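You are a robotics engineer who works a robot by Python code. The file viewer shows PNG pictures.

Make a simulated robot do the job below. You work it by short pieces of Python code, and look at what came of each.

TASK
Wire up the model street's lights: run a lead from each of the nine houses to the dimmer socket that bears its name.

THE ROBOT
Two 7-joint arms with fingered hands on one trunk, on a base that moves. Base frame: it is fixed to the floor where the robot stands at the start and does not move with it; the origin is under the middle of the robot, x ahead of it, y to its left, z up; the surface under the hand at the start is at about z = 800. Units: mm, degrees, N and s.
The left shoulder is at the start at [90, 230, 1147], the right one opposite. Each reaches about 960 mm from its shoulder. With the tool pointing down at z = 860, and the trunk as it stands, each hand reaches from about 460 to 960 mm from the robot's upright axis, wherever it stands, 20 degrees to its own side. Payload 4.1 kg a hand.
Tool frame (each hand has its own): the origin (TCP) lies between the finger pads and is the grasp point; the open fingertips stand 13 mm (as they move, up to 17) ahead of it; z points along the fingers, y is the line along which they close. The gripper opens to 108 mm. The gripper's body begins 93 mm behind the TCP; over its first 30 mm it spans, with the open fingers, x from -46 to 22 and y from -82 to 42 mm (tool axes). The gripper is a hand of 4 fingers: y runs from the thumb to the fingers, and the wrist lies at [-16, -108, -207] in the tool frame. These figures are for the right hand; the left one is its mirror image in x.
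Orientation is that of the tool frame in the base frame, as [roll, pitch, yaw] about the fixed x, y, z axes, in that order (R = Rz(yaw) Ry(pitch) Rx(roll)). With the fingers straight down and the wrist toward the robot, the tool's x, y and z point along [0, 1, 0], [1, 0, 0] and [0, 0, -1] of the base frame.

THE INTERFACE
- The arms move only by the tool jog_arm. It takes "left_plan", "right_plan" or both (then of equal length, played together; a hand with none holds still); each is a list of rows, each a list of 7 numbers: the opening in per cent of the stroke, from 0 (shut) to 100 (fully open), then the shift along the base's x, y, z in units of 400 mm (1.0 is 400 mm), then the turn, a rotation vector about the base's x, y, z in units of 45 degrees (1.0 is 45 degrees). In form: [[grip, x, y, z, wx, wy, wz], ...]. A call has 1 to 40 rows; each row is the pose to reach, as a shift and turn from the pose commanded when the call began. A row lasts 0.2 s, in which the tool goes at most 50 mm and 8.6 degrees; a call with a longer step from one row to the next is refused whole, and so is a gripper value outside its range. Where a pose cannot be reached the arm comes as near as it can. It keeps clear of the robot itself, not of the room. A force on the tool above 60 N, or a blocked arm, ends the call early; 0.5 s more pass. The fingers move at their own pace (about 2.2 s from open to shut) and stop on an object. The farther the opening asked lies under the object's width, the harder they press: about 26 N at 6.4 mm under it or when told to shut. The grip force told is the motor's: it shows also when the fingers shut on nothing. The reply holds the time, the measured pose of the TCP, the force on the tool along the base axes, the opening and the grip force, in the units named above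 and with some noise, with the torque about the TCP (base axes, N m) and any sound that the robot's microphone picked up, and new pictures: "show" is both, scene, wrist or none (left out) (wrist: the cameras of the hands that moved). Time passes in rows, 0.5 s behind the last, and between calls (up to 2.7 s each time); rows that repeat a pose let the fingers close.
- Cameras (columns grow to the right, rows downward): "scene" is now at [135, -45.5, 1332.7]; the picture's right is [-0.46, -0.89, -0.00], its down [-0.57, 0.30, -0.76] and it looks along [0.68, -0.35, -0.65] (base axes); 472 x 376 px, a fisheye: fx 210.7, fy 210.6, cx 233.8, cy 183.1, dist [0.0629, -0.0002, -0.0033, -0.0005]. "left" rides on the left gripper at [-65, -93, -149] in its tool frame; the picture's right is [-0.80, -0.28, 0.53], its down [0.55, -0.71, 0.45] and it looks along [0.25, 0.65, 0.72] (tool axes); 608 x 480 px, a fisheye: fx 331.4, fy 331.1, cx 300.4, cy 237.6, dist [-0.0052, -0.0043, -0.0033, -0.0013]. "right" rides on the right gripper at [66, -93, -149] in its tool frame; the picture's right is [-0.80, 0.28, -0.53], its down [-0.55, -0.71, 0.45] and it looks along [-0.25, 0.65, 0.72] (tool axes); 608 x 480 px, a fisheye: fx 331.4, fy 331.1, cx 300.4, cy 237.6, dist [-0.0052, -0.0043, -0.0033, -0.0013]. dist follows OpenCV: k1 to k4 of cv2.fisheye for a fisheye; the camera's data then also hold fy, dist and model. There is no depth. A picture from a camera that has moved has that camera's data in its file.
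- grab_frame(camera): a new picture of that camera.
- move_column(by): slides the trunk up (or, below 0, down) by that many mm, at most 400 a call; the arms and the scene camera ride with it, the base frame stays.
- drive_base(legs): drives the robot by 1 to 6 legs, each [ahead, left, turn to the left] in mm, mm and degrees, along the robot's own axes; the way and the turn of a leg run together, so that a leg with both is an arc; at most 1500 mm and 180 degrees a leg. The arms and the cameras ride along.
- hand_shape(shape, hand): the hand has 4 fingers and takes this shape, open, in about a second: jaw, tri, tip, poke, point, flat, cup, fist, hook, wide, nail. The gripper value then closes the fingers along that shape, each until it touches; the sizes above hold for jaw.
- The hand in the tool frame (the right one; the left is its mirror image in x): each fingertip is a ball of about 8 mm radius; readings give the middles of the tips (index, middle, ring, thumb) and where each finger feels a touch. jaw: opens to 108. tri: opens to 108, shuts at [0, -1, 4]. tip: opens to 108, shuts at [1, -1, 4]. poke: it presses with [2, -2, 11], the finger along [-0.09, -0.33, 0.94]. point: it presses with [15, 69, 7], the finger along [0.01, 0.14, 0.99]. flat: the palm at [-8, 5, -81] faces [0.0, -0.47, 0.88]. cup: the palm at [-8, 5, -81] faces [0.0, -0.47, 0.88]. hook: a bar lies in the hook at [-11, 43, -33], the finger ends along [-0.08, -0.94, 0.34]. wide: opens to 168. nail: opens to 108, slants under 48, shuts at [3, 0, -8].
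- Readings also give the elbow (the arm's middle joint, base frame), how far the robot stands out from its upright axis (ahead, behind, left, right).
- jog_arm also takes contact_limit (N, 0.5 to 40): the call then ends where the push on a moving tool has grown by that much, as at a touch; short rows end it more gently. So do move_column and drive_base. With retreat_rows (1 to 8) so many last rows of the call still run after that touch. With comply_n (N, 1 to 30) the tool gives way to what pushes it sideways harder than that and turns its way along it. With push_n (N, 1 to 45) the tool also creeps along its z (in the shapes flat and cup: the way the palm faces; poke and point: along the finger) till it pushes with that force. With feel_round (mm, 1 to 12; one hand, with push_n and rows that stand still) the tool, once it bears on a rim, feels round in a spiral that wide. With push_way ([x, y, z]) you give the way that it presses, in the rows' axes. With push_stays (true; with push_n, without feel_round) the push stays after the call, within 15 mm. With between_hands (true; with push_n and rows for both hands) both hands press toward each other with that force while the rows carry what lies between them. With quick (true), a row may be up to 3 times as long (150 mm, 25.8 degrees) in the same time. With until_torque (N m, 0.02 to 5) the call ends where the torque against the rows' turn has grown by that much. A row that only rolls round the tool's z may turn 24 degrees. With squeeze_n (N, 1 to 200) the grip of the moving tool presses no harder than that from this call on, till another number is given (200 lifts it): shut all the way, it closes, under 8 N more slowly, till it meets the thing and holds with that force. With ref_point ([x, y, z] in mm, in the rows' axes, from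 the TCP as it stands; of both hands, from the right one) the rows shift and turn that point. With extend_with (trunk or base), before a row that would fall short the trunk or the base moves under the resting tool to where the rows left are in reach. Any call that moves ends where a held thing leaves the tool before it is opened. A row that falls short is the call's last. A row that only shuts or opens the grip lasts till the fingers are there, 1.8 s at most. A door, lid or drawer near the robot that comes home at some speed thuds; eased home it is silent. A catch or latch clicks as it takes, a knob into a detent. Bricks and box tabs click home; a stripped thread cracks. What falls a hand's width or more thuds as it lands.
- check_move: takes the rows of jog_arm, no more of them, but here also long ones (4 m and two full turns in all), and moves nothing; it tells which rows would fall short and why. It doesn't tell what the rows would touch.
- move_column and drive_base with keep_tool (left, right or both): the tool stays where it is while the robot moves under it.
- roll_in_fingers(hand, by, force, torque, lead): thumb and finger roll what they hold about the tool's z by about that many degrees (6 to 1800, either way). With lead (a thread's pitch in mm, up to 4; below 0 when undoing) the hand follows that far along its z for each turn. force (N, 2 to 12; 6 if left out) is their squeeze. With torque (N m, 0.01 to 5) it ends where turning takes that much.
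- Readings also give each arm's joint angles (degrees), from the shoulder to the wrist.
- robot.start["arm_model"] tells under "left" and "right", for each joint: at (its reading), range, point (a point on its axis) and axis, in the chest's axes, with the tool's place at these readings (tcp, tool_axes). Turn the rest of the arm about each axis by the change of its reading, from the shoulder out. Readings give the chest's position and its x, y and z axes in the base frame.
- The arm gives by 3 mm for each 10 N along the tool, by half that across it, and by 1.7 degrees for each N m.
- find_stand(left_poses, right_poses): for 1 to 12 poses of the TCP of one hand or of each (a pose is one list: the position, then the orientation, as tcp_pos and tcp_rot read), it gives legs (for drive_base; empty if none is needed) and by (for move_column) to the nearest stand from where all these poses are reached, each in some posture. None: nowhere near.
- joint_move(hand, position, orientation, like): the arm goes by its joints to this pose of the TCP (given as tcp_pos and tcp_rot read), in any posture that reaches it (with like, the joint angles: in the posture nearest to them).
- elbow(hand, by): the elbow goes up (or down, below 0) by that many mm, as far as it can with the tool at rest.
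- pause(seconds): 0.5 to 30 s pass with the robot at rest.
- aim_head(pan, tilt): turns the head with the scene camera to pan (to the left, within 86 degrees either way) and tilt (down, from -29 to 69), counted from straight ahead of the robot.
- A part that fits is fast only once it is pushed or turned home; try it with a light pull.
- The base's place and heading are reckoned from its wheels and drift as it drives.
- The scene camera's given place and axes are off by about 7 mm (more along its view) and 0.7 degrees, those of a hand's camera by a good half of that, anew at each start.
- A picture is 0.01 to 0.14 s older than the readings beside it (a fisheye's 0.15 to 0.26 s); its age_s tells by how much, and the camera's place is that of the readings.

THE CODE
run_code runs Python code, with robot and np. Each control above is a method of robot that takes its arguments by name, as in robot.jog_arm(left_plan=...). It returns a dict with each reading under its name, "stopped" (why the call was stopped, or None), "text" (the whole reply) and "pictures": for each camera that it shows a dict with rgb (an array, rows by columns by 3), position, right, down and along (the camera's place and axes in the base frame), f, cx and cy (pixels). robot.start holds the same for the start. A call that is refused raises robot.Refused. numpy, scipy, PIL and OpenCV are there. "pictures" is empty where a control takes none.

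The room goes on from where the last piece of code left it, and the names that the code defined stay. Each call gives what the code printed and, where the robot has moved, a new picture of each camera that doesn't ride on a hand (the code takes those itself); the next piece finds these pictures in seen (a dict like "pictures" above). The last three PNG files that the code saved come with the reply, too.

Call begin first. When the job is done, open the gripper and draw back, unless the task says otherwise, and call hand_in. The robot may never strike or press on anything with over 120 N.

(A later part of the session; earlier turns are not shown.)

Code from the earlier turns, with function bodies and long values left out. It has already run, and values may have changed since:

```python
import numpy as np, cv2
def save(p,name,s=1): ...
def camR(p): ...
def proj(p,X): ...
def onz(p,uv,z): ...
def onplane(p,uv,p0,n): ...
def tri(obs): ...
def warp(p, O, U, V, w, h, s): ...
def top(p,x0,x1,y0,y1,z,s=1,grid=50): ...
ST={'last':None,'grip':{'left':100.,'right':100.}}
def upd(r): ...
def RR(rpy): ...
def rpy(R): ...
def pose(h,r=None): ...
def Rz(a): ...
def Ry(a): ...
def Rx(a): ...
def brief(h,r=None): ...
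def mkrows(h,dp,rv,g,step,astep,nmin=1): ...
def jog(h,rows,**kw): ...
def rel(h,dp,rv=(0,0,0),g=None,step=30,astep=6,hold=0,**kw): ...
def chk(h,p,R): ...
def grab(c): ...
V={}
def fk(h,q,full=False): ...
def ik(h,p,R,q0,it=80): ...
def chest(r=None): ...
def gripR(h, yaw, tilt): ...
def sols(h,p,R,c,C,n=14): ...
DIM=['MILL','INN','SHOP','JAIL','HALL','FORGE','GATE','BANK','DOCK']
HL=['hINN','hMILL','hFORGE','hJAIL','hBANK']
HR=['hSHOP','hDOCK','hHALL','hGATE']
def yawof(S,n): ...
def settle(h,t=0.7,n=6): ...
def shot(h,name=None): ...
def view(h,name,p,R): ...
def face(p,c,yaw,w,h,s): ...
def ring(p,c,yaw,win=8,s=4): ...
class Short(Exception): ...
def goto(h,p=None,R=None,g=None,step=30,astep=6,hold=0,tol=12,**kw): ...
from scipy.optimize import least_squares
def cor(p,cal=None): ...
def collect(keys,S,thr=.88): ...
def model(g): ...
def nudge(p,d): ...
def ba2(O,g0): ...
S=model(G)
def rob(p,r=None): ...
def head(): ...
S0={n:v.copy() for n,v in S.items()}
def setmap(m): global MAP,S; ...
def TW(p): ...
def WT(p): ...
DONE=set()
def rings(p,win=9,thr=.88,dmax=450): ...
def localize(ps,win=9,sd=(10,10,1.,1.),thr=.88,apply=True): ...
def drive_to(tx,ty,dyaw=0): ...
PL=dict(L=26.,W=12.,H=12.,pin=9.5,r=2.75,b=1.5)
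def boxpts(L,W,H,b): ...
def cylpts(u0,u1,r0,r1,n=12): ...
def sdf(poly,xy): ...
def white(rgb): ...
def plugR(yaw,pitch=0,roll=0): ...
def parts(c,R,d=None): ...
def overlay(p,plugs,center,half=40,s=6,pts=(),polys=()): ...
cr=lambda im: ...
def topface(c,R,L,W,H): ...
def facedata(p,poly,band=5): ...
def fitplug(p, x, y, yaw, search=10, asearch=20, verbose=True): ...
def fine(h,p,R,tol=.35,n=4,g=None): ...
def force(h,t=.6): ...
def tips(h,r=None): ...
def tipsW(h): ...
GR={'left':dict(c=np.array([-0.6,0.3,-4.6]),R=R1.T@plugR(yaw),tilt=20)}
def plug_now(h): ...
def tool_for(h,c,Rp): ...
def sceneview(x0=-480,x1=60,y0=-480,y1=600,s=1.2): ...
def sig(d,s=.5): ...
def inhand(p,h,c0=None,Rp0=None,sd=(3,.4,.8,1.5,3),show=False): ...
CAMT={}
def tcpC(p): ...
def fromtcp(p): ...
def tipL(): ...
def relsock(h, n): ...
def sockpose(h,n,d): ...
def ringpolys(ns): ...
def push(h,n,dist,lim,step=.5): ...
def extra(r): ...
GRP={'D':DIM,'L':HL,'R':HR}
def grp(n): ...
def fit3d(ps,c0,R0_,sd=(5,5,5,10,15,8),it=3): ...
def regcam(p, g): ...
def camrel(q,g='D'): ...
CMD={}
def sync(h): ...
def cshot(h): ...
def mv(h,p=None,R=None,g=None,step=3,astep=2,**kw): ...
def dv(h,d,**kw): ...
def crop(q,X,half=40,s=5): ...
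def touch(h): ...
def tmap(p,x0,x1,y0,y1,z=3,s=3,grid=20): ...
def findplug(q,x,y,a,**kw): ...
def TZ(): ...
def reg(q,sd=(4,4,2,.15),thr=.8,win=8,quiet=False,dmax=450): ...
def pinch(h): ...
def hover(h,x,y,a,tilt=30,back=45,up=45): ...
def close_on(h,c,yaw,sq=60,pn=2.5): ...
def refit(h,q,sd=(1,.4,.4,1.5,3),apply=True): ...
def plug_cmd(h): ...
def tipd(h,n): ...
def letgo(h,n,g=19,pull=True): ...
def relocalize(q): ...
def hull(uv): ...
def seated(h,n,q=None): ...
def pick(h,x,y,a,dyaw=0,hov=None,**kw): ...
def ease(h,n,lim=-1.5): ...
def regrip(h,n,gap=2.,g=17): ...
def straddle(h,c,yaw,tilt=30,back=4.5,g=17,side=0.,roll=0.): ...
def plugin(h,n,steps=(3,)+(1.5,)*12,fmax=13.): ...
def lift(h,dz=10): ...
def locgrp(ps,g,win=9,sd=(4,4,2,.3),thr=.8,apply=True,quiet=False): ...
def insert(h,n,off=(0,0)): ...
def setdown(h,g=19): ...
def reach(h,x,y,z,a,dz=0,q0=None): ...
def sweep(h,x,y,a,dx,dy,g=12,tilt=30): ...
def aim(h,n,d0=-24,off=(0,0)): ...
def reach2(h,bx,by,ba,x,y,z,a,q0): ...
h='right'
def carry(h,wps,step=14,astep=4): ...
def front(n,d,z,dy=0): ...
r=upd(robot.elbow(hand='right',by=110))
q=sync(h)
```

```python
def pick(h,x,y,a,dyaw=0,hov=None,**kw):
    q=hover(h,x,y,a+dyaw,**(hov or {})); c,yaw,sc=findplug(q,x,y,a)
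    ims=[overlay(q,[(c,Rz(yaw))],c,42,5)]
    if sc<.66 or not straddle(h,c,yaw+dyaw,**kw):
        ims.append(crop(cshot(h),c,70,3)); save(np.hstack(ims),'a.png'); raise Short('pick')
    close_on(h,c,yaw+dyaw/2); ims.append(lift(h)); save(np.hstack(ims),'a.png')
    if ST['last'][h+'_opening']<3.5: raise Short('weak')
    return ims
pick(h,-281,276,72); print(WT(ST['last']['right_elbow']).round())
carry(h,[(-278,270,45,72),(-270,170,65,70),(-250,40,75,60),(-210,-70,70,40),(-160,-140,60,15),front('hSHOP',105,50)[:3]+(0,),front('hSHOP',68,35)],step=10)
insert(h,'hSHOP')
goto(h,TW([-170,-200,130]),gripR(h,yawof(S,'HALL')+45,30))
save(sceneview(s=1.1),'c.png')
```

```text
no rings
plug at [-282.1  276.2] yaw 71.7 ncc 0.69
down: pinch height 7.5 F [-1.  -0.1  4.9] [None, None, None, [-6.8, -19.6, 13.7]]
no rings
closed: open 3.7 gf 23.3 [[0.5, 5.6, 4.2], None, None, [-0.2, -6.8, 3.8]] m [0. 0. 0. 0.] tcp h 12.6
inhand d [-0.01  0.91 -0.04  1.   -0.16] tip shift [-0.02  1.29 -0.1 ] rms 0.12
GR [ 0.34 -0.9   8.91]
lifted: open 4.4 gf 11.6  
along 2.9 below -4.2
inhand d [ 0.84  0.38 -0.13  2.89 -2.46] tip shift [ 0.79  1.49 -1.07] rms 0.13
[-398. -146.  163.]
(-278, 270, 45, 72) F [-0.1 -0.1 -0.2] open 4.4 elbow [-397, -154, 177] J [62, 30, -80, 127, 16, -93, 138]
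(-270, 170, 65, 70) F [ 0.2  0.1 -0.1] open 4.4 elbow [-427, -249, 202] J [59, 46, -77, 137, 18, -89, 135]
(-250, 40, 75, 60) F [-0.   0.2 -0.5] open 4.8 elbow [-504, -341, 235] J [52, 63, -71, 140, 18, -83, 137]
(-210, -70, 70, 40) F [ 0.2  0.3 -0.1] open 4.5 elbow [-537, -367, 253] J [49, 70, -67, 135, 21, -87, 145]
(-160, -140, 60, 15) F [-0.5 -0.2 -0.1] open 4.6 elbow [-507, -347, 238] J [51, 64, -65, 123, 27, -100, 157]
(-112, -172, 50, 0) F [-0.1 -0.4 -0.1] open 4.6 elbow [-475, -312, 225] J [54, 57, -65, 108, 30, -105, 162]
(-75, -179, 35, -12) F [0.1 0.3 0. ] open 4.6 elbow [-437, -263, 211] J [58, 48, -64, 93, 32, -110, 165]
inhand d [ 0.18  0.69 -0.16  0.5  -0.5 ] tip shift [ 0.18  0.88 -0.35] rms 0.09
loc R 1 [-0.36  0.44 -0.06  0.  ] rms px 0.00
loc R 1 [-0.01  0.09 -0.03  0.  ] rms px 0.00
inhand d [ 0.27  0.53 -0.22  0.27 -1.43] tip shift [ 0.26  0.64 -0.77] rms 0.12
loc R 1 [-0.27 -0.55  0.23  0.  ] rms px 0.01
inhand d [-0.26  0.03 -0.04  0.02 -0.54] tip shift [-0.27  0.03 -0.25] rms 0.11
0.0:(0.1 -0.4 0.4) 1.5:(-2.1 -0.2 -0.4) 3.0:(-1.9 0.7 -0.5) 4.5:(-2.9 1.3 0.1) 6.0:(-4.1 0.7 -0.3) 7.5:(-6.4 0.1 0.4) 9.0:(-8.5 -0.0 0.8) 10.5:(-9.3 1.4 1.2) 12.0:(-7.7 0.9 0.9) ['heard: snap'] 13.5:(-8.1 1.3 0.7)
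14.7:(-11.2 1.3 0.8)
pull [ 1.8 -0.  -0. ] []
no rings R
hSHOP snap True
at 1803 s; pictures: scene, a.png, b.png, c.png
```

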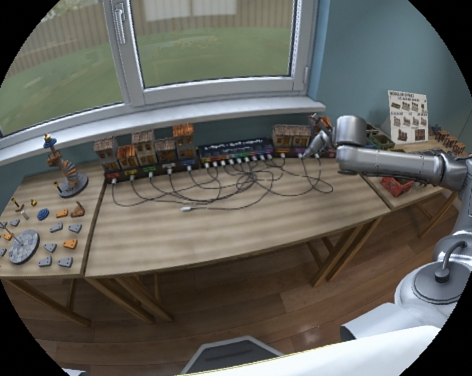

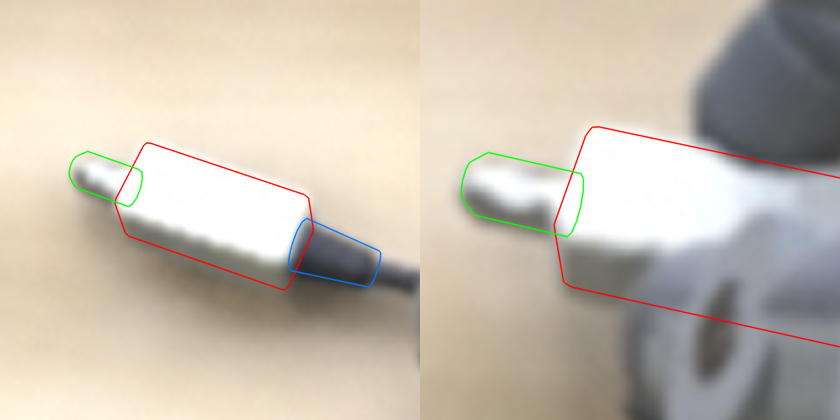

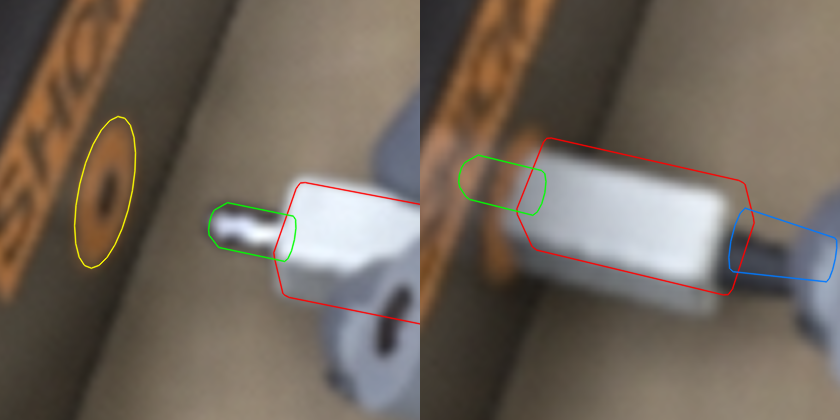

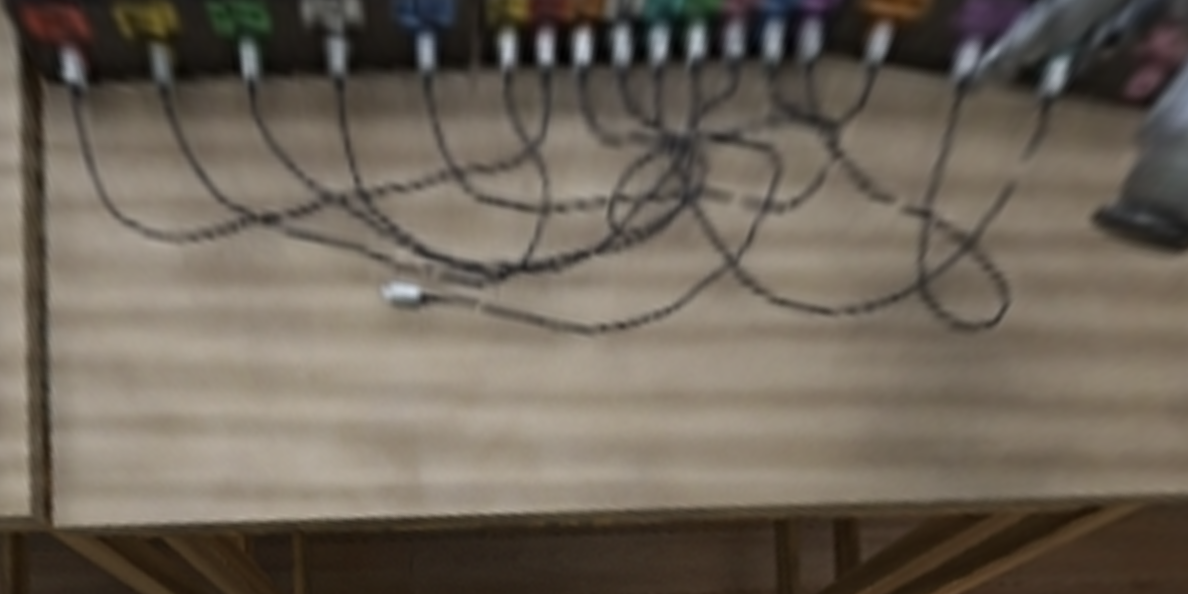

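```python
goto(h,TW([-200,60,110]),gripR(h,yawof(S,'HALL')+80,30)); print(WT(ST['last']['right_elbow']).round())
q=hover(h,-210,228,83,up=60,back=70); c,yaw,sc=findplug(q,-210,228,83,search=14); save(tmap(q,-280,-120,140,340,s=2.5),'c.png')
w=WT(c); pick(h,w[0],w[1],yaw-yawof(S,'HALL')); print(WT(ST['last']['right_elbow']).round())
carry(h,[(w[0]-5,w[1]-5,45,82),(-255,100,65,75),(-260,-60,70,60),(-240,-200,70,40),(-210,-300,65,20),(-185,-365,55,5),front('hGATE',100,45),front('hGATE',68,35)],step=10)
insert(h,'hGATE')
goto(h,TW([-190,-330,140]),gripR(h,yawof(S,'HALL')+40,30))
```

```text
[-490. -341.  276.]
no rings
plug at [-216.7  225.8] yaw 82.8 ncc 0.76
no rings
plug at [-215.8  226.6] yaw 82.9 ncc 0.76
down: pinch height 6.5 F [-0.1  0.1  4.1] [None, None, None, [-7.1, -19.2, 11.8]]
no rings
closed: open 5.9 gf 26.1 [[0.8, 5.6, 3.6], None, None, [0.9, -8.4, 4.1]] m [0. 0. 0. 0.] tcp h 11.1
inhand d [-0.25  1.81 -0.04  2.26 -0.16] tip shift [-0.27  2.68 -0.1 ] rms 0.11
GR [ 2.8  -1.81  8.56]
lifted: open 7.7 gf 11.9  
along 4.9 below -2.7
inhand d [ 0.35  1.37 -0.17  2.08 -1.23] tip shift [ 0.33  2.17 -0.64] rms 0.10
[-420. -216.  173.]
(-221, 220, 45, 82) F [0.2 0.  0.1] open 7.7 elbow [-420, -222, 188] J [58, 41, -73, 123, 22, -73, 119]
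(-255, 100, 65, 75) F [-0.2 -0.5 -0.1] open 7.7 elbow [-487, -318, 211] J [51, 58, -68, 137, 21, -75, 122]
(-260, -60, 70, 60) F [ 0.4 -0.1 -0.3] open 8.1 elbow [-594, -404, 273] J [40, 80, -62, 141, 20, -67, 130]
(-240, -200, 70, 40) F [ 0.1 -0.1 -0.1] open 8.1 elbow [-656, -425, 325] J [32, 90, -57, 134, 21, -63, 141]
(-210, -300, 65, 20) F [-0.  -0.2  0. ] open 8.1 elbow [-642, -425, 319] J [35, 90, -57, 125, 28, -72, 148]
(-185, -365, 55, 5) F [-0.2  0.2 -0. ] open 8.1 elbow [-621, -416, 296] J [37, 85, -56, 114, 32, -78, 151]
(-155, -402, 45, -12) F [ 0.3  0.  -0.2] open 8.2 elbow [-570, -396, 264] J [44, 76, -58, 102, 36, -90, 156]
(-123, -408, 35, -12) F [-0.2 -0.5  0.2] open 8.2 elbow [-551, -378, 252] J [46, 72, -58, 94, 34, -88, 153]
inhand d [ 0.06  0.56 -0.19 -1.72 -1.51] tip shift [ 0.04 -0.1  -0.77] rms 0.12
loc R 1 [-0.61  0.8  -0.11  0.  ] rms px 0.00
loc R 1 [ 0.81  1.03 -0.19  0.  ] rms px 0.00
inhand d [-0.09  0.23 -0.19 -0.65 -1.69] tip shift [-0.1  -0.02 -0.84] rms 0.12
loc R 1 [-0.    0.01 -0.01  0.  ] rms px 0.00
inhand d [ 0.01  0.03 -0.03 -0.16 -0.33] tip shift [ 0.01 -0.03 -0.16] rms 0.13
0.0:(0.1 -0.1 0.3) 1.5:(-0.4 0.1 -0.2) 3.0:(-2.1 -0.4 -0.4) 4.5:(-2.7 -0.4 0.5) 6.0:(-4.9 0.3 0.5) 7.5:(-6.2 -0.2 0.3) 9.0:(-6.3 0.5 0.0) 10.5:(-6.8 -0.0 0.3) 12.0:(-6.9 -0.2 1.2) 13.5:(-6.6 -0.7 0.6)
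regrip F [-0.7 -0.5 -0.2] 9.3 [[2.0, 6.1, 3.3], None, None, [1.8, -6.0, 1.9]]
8.0:(-6.0 -0.0 -0.1) 9.5:(-6.8 -1.0 0.2) 11.0:(-5.5 -1.1 -0.3) 12.5:(-7.2 -0.7 0.3) 14.0:(-6.5 -1.5 0.4) 15.5:(-6.6 -2.0 -0.0) 17.0:(-7.0 -2.3 -0.1) 18.5:(-6.2 -2.4 0.2) 20.0:(-6.4 -2.3 -0.4)
hGATE snap False
Traceback (most recent call last):
  File "code84", line 6, in <module>
    insert(h,'hGATE')
    ~~~~~~^^^^^^^^^^^
  File "code62", line 20, in insert
    if not snap: raise Short('no snap')
                 ^^^^^^^^^^^^^^^^^^^^^^
Short: no snap
at 1897 s; pictures: scene, c.png, a.png, b.png
```

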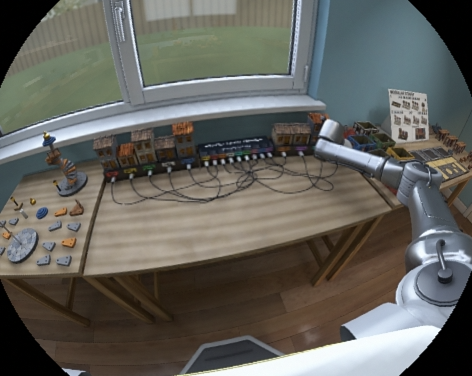

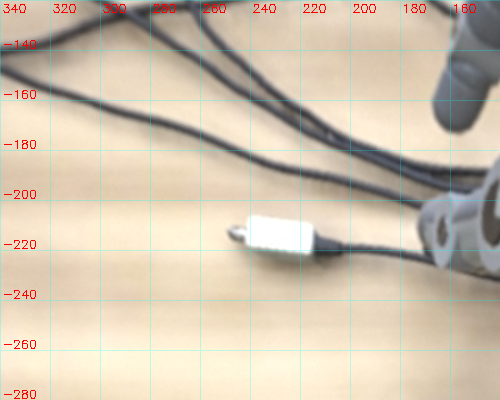

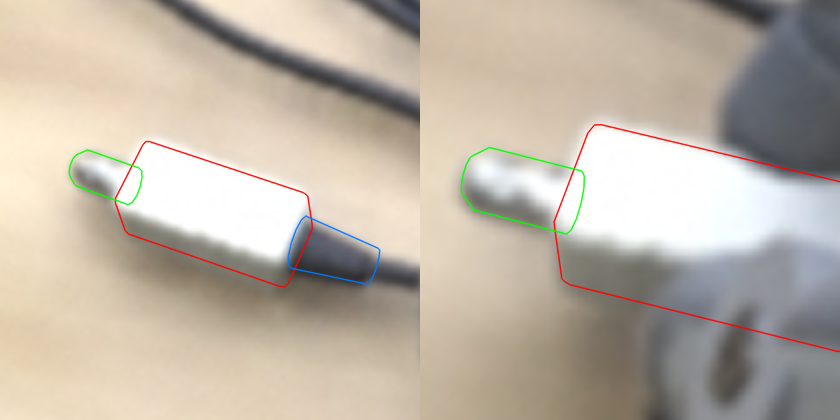

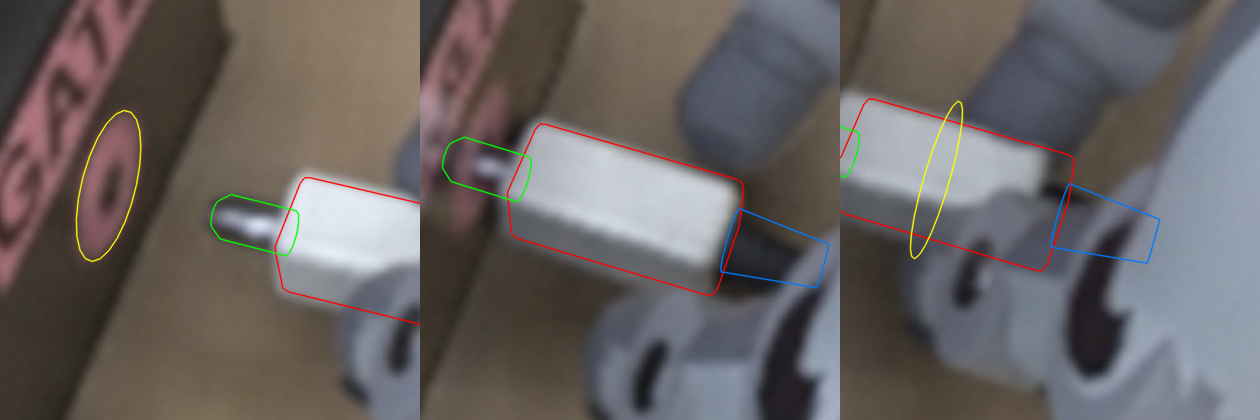

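```python
n='hGATE'; Rs=Rz(yawof(S,n)); ease(h,n,-1); print((Rs.T@force(h)).round(1))
r=jog(h,[[19,0,0,0,0,0,0]]*2); dv(h,Rs@[-4,0,14],step=3); dv(h,Rs@[-36,0,30],step=8)
q1=sync(h)
goto(h,TW([-150,-380,90]),gripR(h,yawof(S,'HALL')+60,30)); q2=sync(h)
save(q1,'a.png',1.5); save(q2,'b.png',1.5)
V['g1']=q1;V['g2']=q2
```

```text
[-0.4 -2.6 -0.2]
at 1911 s; pictures: scene, a.png, b.png
```

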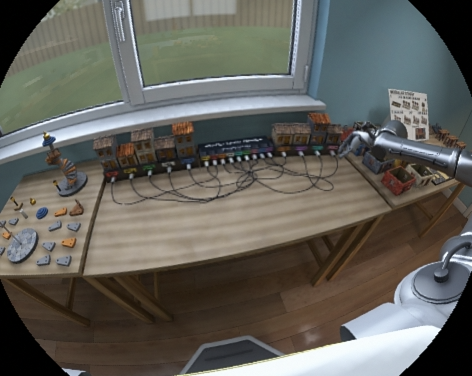

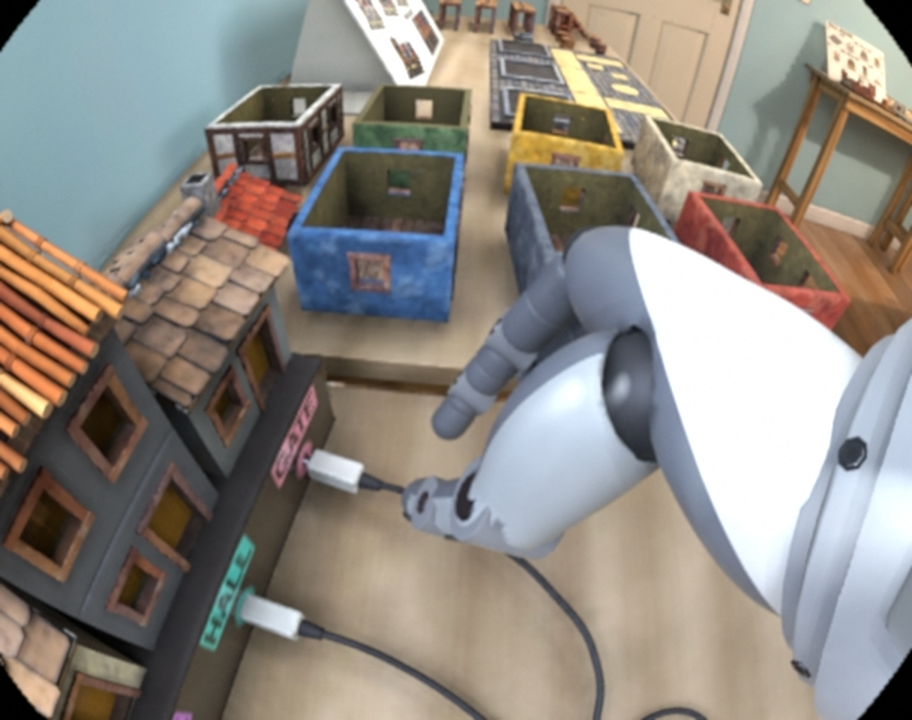

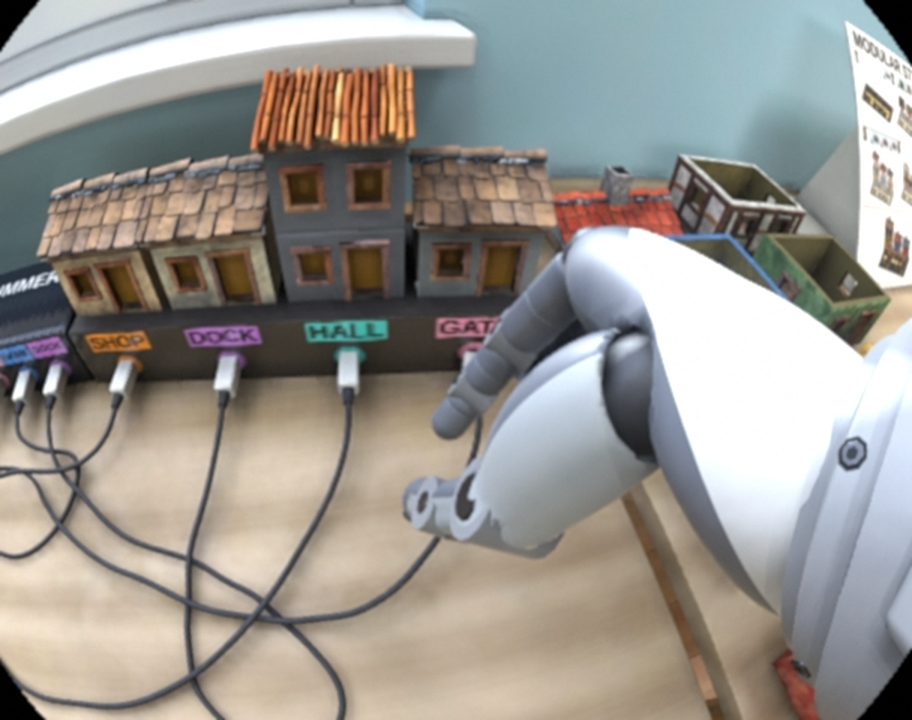

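```python
Snow={k:v.copy() for k,v in S.items()}; Dn=set(DONE)
DONE=set(); S={k:v.copy() for k,v in S0.items()}
LT={}
src={'hINN':'l4','hMILL':'l2','hFORGE':'l2','hJAIL':'l1','hBANK':'l3','MILL':'l1','INN':'d1','SHOP':'d1','JAIL':'d1','HALL':'d1','FORGE':'d2','GATE':'d2','BANK':'d2','DOCK':'d2','hSHOP':'d2','hDOCK':'r1','hHALL':'r1','hGATE':'r1'}
for n,k in src.items():
    p=regcam(cor(V[k]),grp(n)); w=34 if n in DIM else 58
    LT[n]=face(p,S[n]+[0,0,21.5],yawof(S,n),w,20,3)
S=Snow; DONE=Dn
def labels(p,ns,win=8,thr=.7):
    p=cor(p);O=[]
    for n in ns:
        c=S[n]+[0,0,21.5]; uv=proj(p,c)
        if not(15<uv[0]<593 and 15<uv[1]<465) or np.linalg.norm(c-p['position'])>480: continue
        T=LT[n]; s=3; W=T.shape[1]/s+2*win; H=20+2*win; yw=yawof(S,n)
        im=face(p,c,yw,W,H,s); res=cv2.matchTemplate(im,T,cv2.TM_CCOEFF_NORMED); j,i=np.unravel_index(res.argmax(),res.shape); sc=res[j,i]
        if sc<thr or not(0<i<res.shape[1]-1 and 0<j<res.shape[0]-1): continue
        di=.5*(res[j,i-1]-res[j,i+1])/(res[j,i-1]-2*sc+res[j,i+1]-1e-9); dj=.5*(res[j-1,i]-res[j+1,i])/(res[j-1,i]-2*sc+res[j+1,i]-1e-9)
        X=c+(Rz(yw)@[0,-1,0])*((i+di)/s-win)+np.array([0,0,-1.])*((j+dj)/s-win); O.append((p,n,proj(p,X),sc))
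    return O
def loclab(ps,g,win=8,sd=(5,5,1,1),move='all',thr=.7):
    O=[o for p in ps for o in labels(p,GRP[g],win,thr)]
    if not O: print('no labels',g); return None
    c=np.mean([S[o[1]] for o in O],0)
    def f(m): return np.r_[np.concatenate([(proj(p,Rz(m[3])@(S[n]-c)+c+m[:3]+[0,0,21.5])-uv)/.25 for p,n,uv,sc in O]),m/np.array(sd)]
    s=least_squares(f,np.zeros(4),loss='soft_l1'); m=s.x
    print('lab',g,[(o[1],round(float(o[3]),2)) for o in O],m.round(2),'rms %.2f'%(s.fun[:-4].std()*.25))
    for n in (S if move=='all' else GRP[g] if move=='own' else []): S[n]=Rz(m[3])@(S[n]-c)+c+m[:3]
    return m
goto(h,TW([-150,-200,80]),gripR(h,yawof(S,'HALL')+75,30)); q3=sync(h)
goto(h,TW([-150,-290,90]),gripR(h,yawof(S,'HALL')+55,30)); q4=sync(h)
loclab([q3],'D',win=10); loclab([q3],'D',win=5)
for i in range(3): loclab([q3,q4,q2],'R',win=[22,8,5][i],sd=(20,20,.5,5),move='own',thr=.65)
print([WT(S[k]).round(1) for k in HR],yawof(S,'hSHOP')-yawof(S,'HALL'))
save(q4,'a.png',2); save(np.vstack([np.hstack([cv2.resize(LT[n],(130,50)) for n in r_]) for r_ in (DIM,HL+HR)]),'b.png')
```

```text
lab D [('MILL', 0.87), ('SHOP', 0.84), ('JAIL', 0.89), ('HALL', 0.89), ('FORGE', 0.81), ('GATE', 0.89), ('BANK', 0.89), ('DOCK', 0.9)] [-4.21 -1.7  -0.44  0.66] rms 0.11
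lab D [('MILL', 0.88), ('SHOP', 0.84), ('JAIL', 0.91), ('HALL', 0.89), ('FORGE', 0.81), ('GATE', 0.89), ('BANK', 0.89), ('DOCK', 0.9)] [ 0.05  0.04 -0.06  0.02] rms 0.11
lab R [('hSHOP', 0.78), ('hSHOP', 0.76), ('hDOCK', 0.84), ('hSHOP', 0.75), ('hDOCK', 0.82), ('hHALL', 0.83)] [ 4.07 -4.05  0.    3.76] rms 0.53
lab R [('hSHOP', 0.85), ('hSHOP', 0.86), ('hDOCK', 0.92), ('hHALL', 0.72), ('hSHOP', 0.85), ('hDOCK', 0.91), ('hHALL', 0.94)] [-0.74 -0.07  0.18 -0.52] rms 0.59
lab R [('hSHOP', 0.85), ('hSHOP', 0.86), ('hDOCK', 0.93), ('hHALL', 0.72), ('hSHOP', 0.86), ('hDOCK', 0.91), ('hHALL', 0.94)] [-0.06 -0.01  0.06 -0.  ] rms 0.59
[array([  -8.6, -197.2,   18.6]), array([ -20.3, -274.3,   18.6]), array([ -32. , -351.4,   18.6]), array([ -43.7, -428.5,   18.6])] -8.63539318701288
at 1916 s; pictures: scene, a.png, b.png
```

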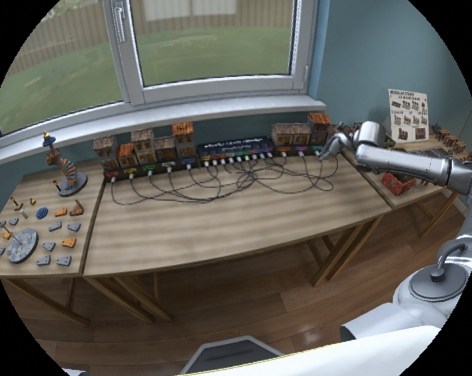

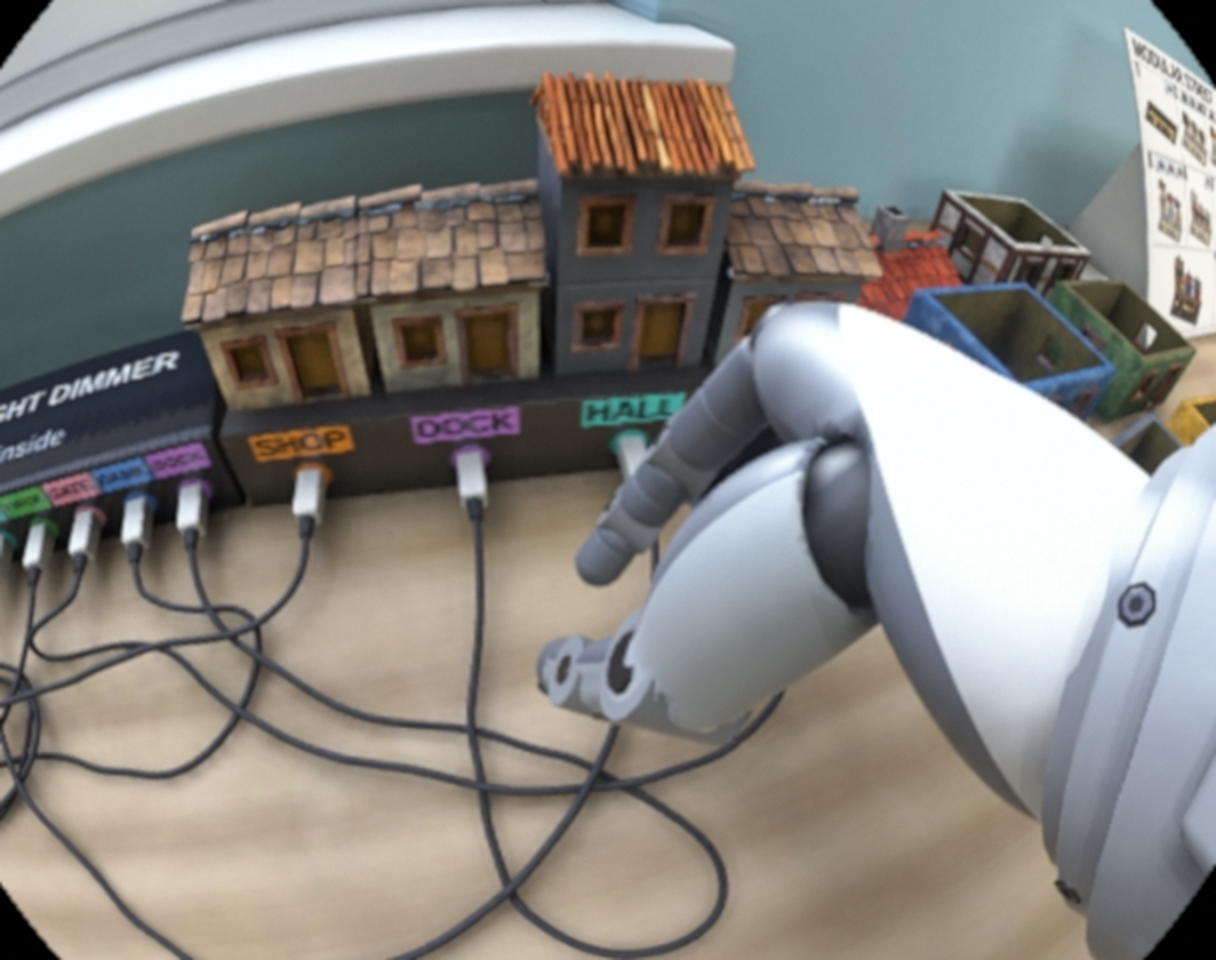

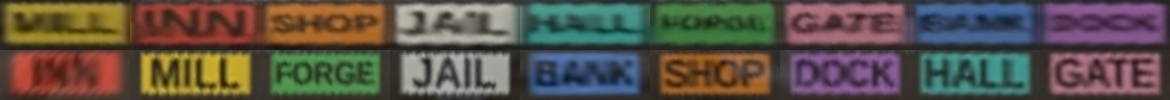

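```python
pts={'dock eave R':((270,228),(548,277)),'hall eave L':((252,148),(557,175)),'hall eave R':((415,138),(754,167)),'sill corner top':((473,35),(733,48)),'sill corner low':((475,64),(735,80)),'gate eave R':((556,224),(880,272)),'gate ridge R':((547,150),(857,190)),'shop eave L':((39,256),(182,323)),'shop ridge L':((52,193),(192,232))}
for k,(a,b) in pts.items():
    X,e=tri([(q2,(np.array(a)+.5)/1.5-.5),(q4,(np.array(b)+.5)/2-.5)]); print(k,WT(X).round(),np.round(e,1))
def pokeR(head_,lean,tilt): return Rz(yawof(S,'HALL')+head_)@Ry(-tilt)@Rx(lean)@np.array([[-1.,0,0],[0,1,0],[0,0,-1]]).T
for lean in (-19,19): print(lean,(Rz(-yawof(S,'HALL'))@pokeR(-130,lean,10)@[.09,-.33,.94]).round(2))
```

```text
dock eave R [  -8. -316.  104.] [0.7 0.7]
hall eave L [ -19. -316.  156.] [2.1 2. ]
hall eave R [ -31. -391.  159.] [0. 0.]
sill corner top [ 114. -460.  178.] [1.  0.9]
sill corner low [ 109. -462.  157.] [0. 0.]
gate eave R [ -41. -466.  111.] [0.4 0.3]
gate ridge R [  -3. -472.  136.] [1.2 1. ]
shop eave L [  11. -159.  107.] [0.9 0.9]
shop ridge L [  45. -166.  132.] [0.4 0.5]
-19 [-0.5   0.36 -0.79]
19 [-0.06 -0.06 -1.  ]
at 1916 s; pictures: none, as the robot has not moved
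```

```python
ty=yawof(S,'HALL')
def pokeT(head_,lean,tilt): return Rz(head_)@Ry(-tilt)@Rx(lean)@np.array([[-1.,0,0],[0,1,0],[0,0,-1]]).T
def arm(h,bx,by,P,R,q0):
    o=np.array([bx+3,by,322.]); q,e,m,pts=ik(h,np.array(P)-o,R,q0,it=16)
    for k in range(4): q,e,m,pts=ik(h,np.array(P)-o,R,q,it=15)
    pts=pts+o; cam=np.array(P)+R@CAMT[h][0]
    sp=[(pts[3]+(pts[5]-pts[3])*t,48) for t in np.linspace(0,1,8)]+[(pts[6],45),(cam,28),(np.array(P)+R@[0,-25,-105],48),(np.array(P)+R@[0,0,-45],35)]
    return q,e,m,pts,sp
for bx,by in [(-800,-60),(-800,-120),(-780,-90)]:
    Rr=gripR('right',-8.6,30); a=arm('right',bx,by,[-68,-424,22],Rr,[58,48,-64,93,32,-110,165])
    print(bx,by,'R',a[0].round(),round(a[1],1),round(a[2]),a[3][3].round())
    for hd in (-110,-130):
        Rl=pokeT(hd,19,8); P=np.array([10,-345,186.])-Rl@[-2,-2,11]; b=arm('left',bx,by,P,Rl,[85,30,-80,60,-100,50,-120])
        print('   L',hd,b[0].round(),round(b[1],1),round(b[2]),b[3][3].round(),'gap',round(min(np.linalg.norm(p-q_)-r1-r2 for p,r1 in a[4] for q_,r2 in b[4])))
```

```text
-800 -60 R [  54.   49.  -64.   94.   30. -104.  160.] 0.0 11 [-429. -519.  205.]
   L -110 [ 100.   -6.  -73.   13. -104.   37. -149.] 0.0 11 [-377.  -18.  361.] gap 28
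   L -130 [  96.   -7.  -74.    4.  -63.   35. -172.] 103.4 0 [-375.  -15.  335.] gap 32
-800 -120 R [  56.   43.  -65.   93.   30. -110.  163.] 0.0 5 [-407. -542.  195.]
   L -110 [  99.    9.  -80.   38. -110.   39. -134.] 0.0 32 [-340.   14.  382.] gap 28
   L -130 [  90.    8.  -63.   29.  -89.   37. -172.] 43.1 0 [-336.   24.  332.] gap 32
-780 -90 R [  53.   47.  -64.   99.   30. -109.  163.] 0.0 6 [-407. -542.  197.]
   L -110 [ 101.    6.  -81.   38. -111.   41. -129.] 0.0 29 [-327.   23.  386.] gap 28
   L -130 [  92.    6.  -68.   31.  -90.   36. -172.] 18.2 0 [-319.   41.  340.] gap 32
at 1916 s; pictures: none, as the robot has not moved
```

```python
goto(h,TW([-200,-170,200]),gripR(h,ty+50,28)); print(WT(ST['last']['right_elbow']).round())
drive_to(-792,-95)
r=upd(robot.aim_head(pan=-18,tilt=38))
goto(h,TW([-160,-400,110]),gripR(h,ty+50,30)); q=sync(h); brief(h); print(WT(ST['last']['right_elbow']).round())
loclab([q],'R',win=16,sd=(15,15,1,1.5),thr=.65); loclab([q],'R',win=6,sd=(5,5,1,1.5))
ty=yawof(S,'HALL'); n='hGATE'; Rs=Rz(yawof(S,n))
P=S[n]+Rs@[-58,0,45]; Rg=gripR(h,yawof(S,n),30); goto(h,P-Rg@pinch(h),Rg,step=15); q=sync(h); brief(h); print(WT(ST['last']['right_elbow']).round())
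loclab([q],'R',win=6,sd=(3,3,1,.5),thr=.6)
cs=S[n]-Rs[:,0]*PL['L']/2
save(overlay(q,[(cs,Rs)],cs,50,7,polys=ringpolys([n])),'a.png')
```

```text
[-618. -403.  366.]
drive [[28.3, -291.0, 0.0]] [82.7, -427.0, -3.8] None
right pos [698.1, -766.7, 911.4] rot [179.9, -30.2, 47.1] F [0.5, -0.2, -0.3] open 18.9 gf 0.0 J [46, 78, -56, 130, 32, -70, 124] stop None
[-540. -681.  285.]
lab R [('hSHOP', 0.83), ('hDOCK', 0.9), ('hHALL', 0.92), ('hGATE', 0.9)] [-0.34  2.19 -0.1   0.51] rms 0.02
lab R [('hSHOP', 0.84), ('hDOCK', 0.91), ('hHALL', 0.93), ('hGATE', 0.91)] [-0.04 -0.01  0.04  0.01] rms 0.03
right pos [755.2, -785.8, 865.6] rot [-179.8, -30.1, -11.5] F [-0.2, 0.3, 0.5] open 18.9 gf 0.2 J [61, 52, -67, 109, 38, -115, 169] stop None
[-412. -566.  230.]
lab R [('hHALL', 0.91), ('hGATE', 0.85)] [-0.98 -0.43 -0.96 -0.03] rms 0.05
at 1928 s; pictures: scene, a.png
```

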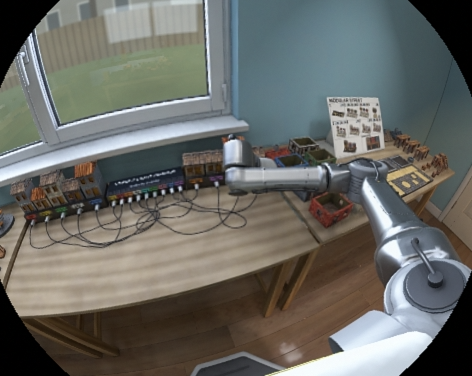

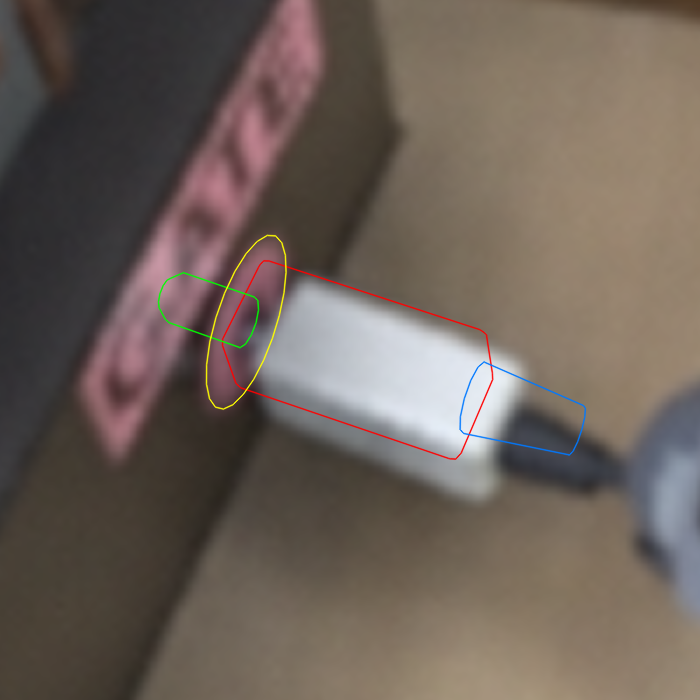

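```python
gap=4.5; P=S[n]+Rs@[-PL['L']/2-5-gap,1.,.5]; t=P-Rg@pinch(h)
mv(h,t+[0,0,22],Rg,g=19,step=6); r=mv(h,t,Rg,step=2,contact_limit=3); print(r['stopped'],force(h).round(1)); brief(h)
q1=cshot(h)
r=jog(h,[[0,0,0,0,0,0,0]]*3,squeeze_n=60); f=Rs.T@force(h); print('regrip F',f.round(1),ST['last'][h+'_opening'],touch(h))
dv(h,Rs@[0,-.8,-.3],step=.5); print((Rs.T@force(h)).round(1))
GR[h]=dict(c=CMD[h][1].T@(S[n]+Rs@[-PL['L']/2-gap,0,0]-CMD[h][0]),R=CMD[h][1].T@Rs)
r=upd(robot.hand_shape(shape='poke',hand='left')); print(r['left_opening'],r['left_fingertips'])
ST['grip']['left']=100
PK=np.array([-2,-2,11.]); Rl=Rz(ty)@pokeT(-108,19,8)
RID=S['hHALL']+Rs@[50,0,0]; RID[2]=TZ()+184
goto('left',TW([-120,-60,330])-Rl@PK,Rl,step=25); brief('left')
goto('left',RID+[0,0,70]-Rl@PK,Rl,step=15); ql=sync('left'); brief('left'); print(WT(ST['last']['left_elbow']).round(),ST['last']['left_fingertips'],force('right').round(1))
save(overlay(ql,[],RID,130,3,pts=[RID,CMD['left'][0]+Rl@PK]),'a.png'); save(overlay(q1,[(cs,Rs)],cs,42,5),'b.png')
```

```text
None [-0.   0.2  0.1]
right pos [791.3, -792.6, 822.7] rot [179.9, -29.7, -11.4] F [-0.2, -0.3, -0.6] open 18.9 gf 0.1 J [60, 48, -71, 98, 35, -108, 166] stop None
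regrip F [-0.1 -0.5 -0. ] 5.8 [[2.2, 5.3, 4.2], None, None, [-0.3, -6.7, 3.1]]
[1.  0.4 0.1]
0.0 [[-2.5, 5.0, 4.6], [10.4, -3.0, -48.2], [26.6, -7.6, -54.7], [-7.2, 0.7, -42.3]]
left pos [753.6, -424.7, 1141.2] rot [161.1, 8.2, 69.4] F [-0.8, -1.6, 0.2] open 0.0 gf 0.0 J [112, 61, -86, 99, -104, 49, -117] stop None
left pos [877.5, -727.1, 1063.6] rot [161.0, 7.6, 69.2] F [0.0, -0.8, 0.3] open 0.0 gf 0.2 J [108, 6, -82, 30, -100, 44, -137] stop None
[-348.   -6.  418.] [[-2.2, 0.2, 2.2], [9.7, -4.3, -50.8], [26.9, -8.1, -58.8], [-5.6, -4.0, -43.5]] [ 0.1  1.  -0.1]
at 1951 s; pictures: scene, a.png, b.png
```

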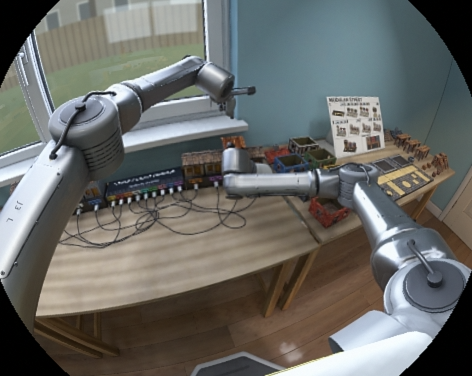

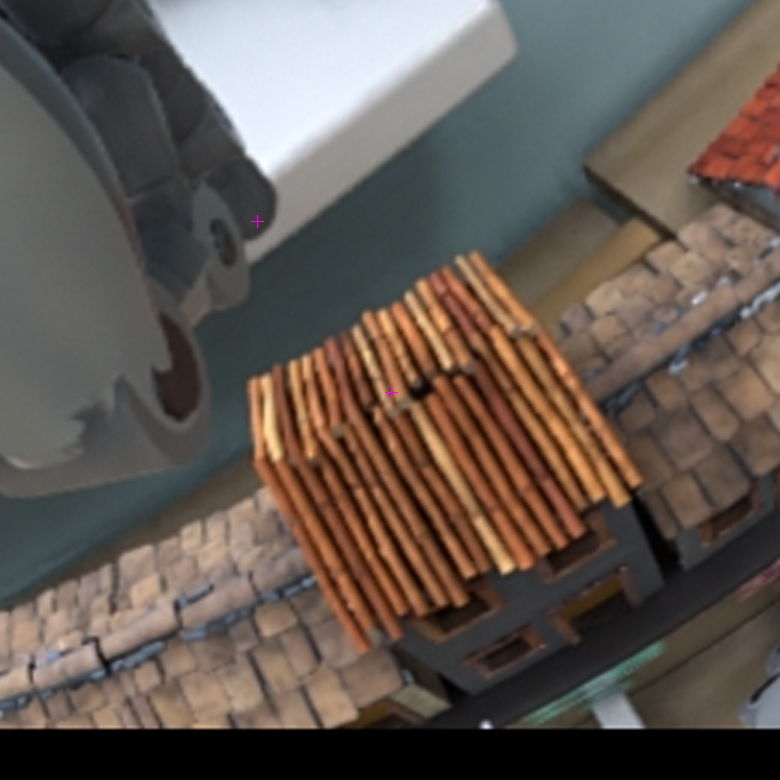

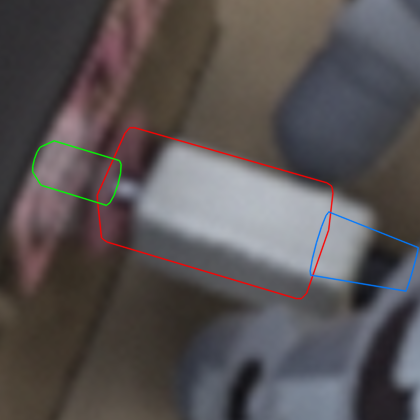

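```python
L='left'; f0=force(L)
r=mv(L,RID+[0,0,20]-Rl@PK,Rl,step=6,contact_limit=4); print(r['stopped'],force('right').round(1))
if not r['stopped']:
    r=mv(L,RID+[0,0,-20]-Rl@PK,Rl,step=1.2,contact_limit=3); print(r['stopped'])
print('tip',WT(pose(L)[0]+pose(L)[1]@PK).round(1),force(L).round(1),touch(L),force('right').round(1))
if r['stopped']:
    r=jog(L,[[100,0,0,0,0,0,0]]*8,push_n=18,push_way=[0,0,-1],push_stays=True)
    print(r['stopped'],extra(r),'tip',WT(pose(L)[0]+pose(L)[1]@PK).round(1),force(L).round(1),touch(L),force('right').round(1),ST['last']['left_fingertips'][0])
ql=fromtcp(shot(L)); save(overlay(ql,[],RID,130,3,pts=[RID]),'a.png')
```

```text
None [-0.7  0.8 -0.1]
stopped in row 23 (left hand): the force on the tool changed by as much as was asked; the commanded pose now lies on the row's line, as far along as the tool got
tip [  17.8 -358.6  180.3] [-0.5  0.3  1.4] [[-2.2, -1.0, 8.3], None, None, None] [-0.1  0.8 -0.2]
None [] tip [  14.2 -359.1  179.6] [-3.4  0.2 18.2] [[-0.4, 1.9, 8.7], None, None, None] [ 2.7  0.1 -0. ] [-2.5, -0.3, 2.5]
at 1967 s; pictures: scene, a.png
```

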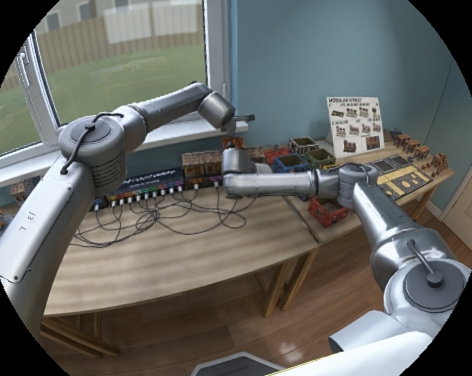

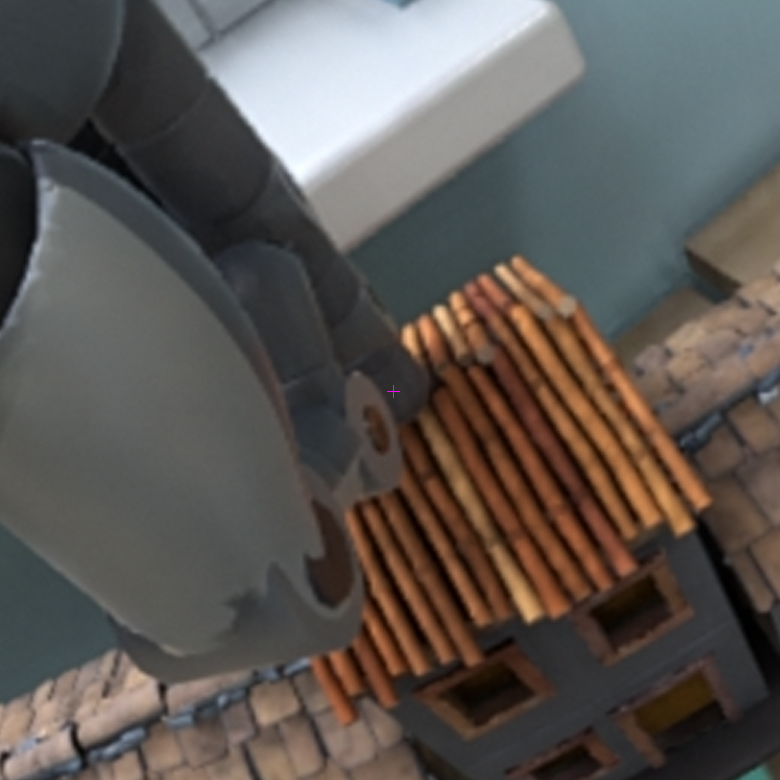

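```python
snap=False
for i in range(10):
    r=dv(h,Rs@[1.4,0,0],step=.6); e=extra(r); f=Rs.T@force(h,.5); e+=extra(ST['last']); fl=Rs.T@np.array(ST['last']['left_mean force'])
    print('%.1f'%tipd(h,n)[0],f.round(1),'left',fl.round(1),e)
    if any('snap' in x for x in e): snap=True
    if r['stopped'] or f[0]<-(11 if snap else 14): break
q1=cshot(h); save(overlay(q1,[(cs,Rs)],cs,42,6),'b.png'); print(snap)
```

```text
6.4 [-4.5 -1.1  0.3] left [-3.9  0.3 17.2] []
7.8 [-7.5 -0.7  0.1] left [ 1.6 -1.2 18. ] []
9.2 [-8.6 -1.6 -0.3] left [ 5.2  0.7 18.7] []
10.6 [-7.1 -1.   0.4] left [ 5.8  0.2 18.9] ['heard: snap']
12.0 [-8.3 -1.2  0.4] left [ 7.3 -1.7 18.6] []
13.4 [-10.6  -1.8   0.2] left [ 7.2 -1.6 18.4] []
14.8 [-15.4  -1.4   0.2] left [ 6.5 -1.  18.1] []
True
at 1980 s; pictures: scene, b.png
```

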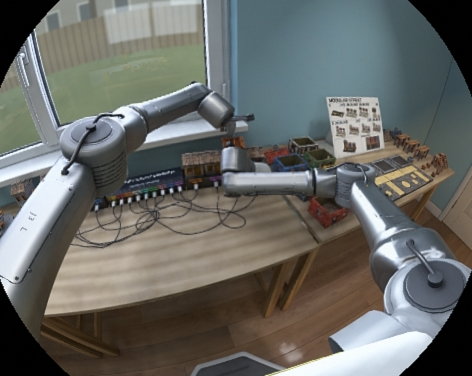

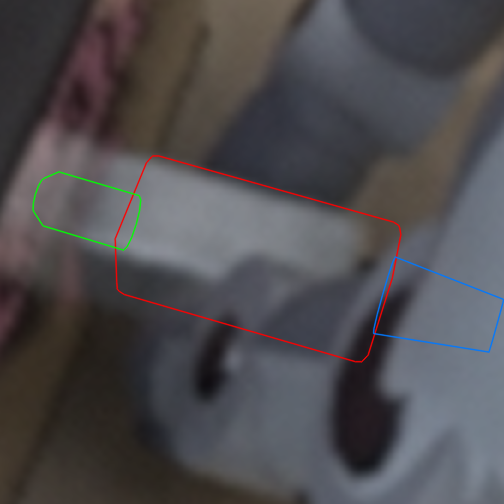

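```python
ease(h,n,-2); print((Rs.T@force(h)).round(1),np.round(ST['last']['left_mean force'],1))
r=rel(L,[0,0,14],step=2); print(extra(r),(Rs.T@force(h)).round(1),np.round(ST['last']['left_mean force'],1))
rel(L,[0,0,70],step=12); goto(L,TW([-130,-20,330])-Rl@PK,Rl,step=25)
Rs=Rz(yawof(S,n))
for i in range(6):
    f=Rs.T@force(h,.5)
    if f[0]>1: break
    dv(h,Rs@[max(f[0]/3.2,-4)-.7,0,0],step=.8)
print('pull',f.round(1))
r=jog(h,[[19,0,0,0,0,0,0]]*2); dv(h,Rs@[-4,0,14],step=3); dv(h,Rs@[-36,0,30],step=8); DONE.add(n)
q=sync(h); loclab([q],'R',win=8,sd=(5,5,1,1),thr=.6,move='own'); Rs=Rz(yawof(S,n))
save(np.hstack([overlay(q,[(S[k]-Rs[:,0]*PL['L']/2,Rs)],S[k]-Rs[:,0]*PL['L']/2,35,7) for k in ('hGATE','hHALL')]),'a.png')
```

```text
[-0.7 -3.   0. ] [ 6.5 -3.6 17.3]
[] [-2.3 -2.4  0.3] [-0.1  0.  -0.2]
pull [ 1.2 -2.8 -0.1]
lab R [('hHALL', 0.91), ('hGATE', 0.85)] [ 0.73  0.25 -0.25  0.03] rms 0.02
at 2002 s; pictures: scene, a.png
```

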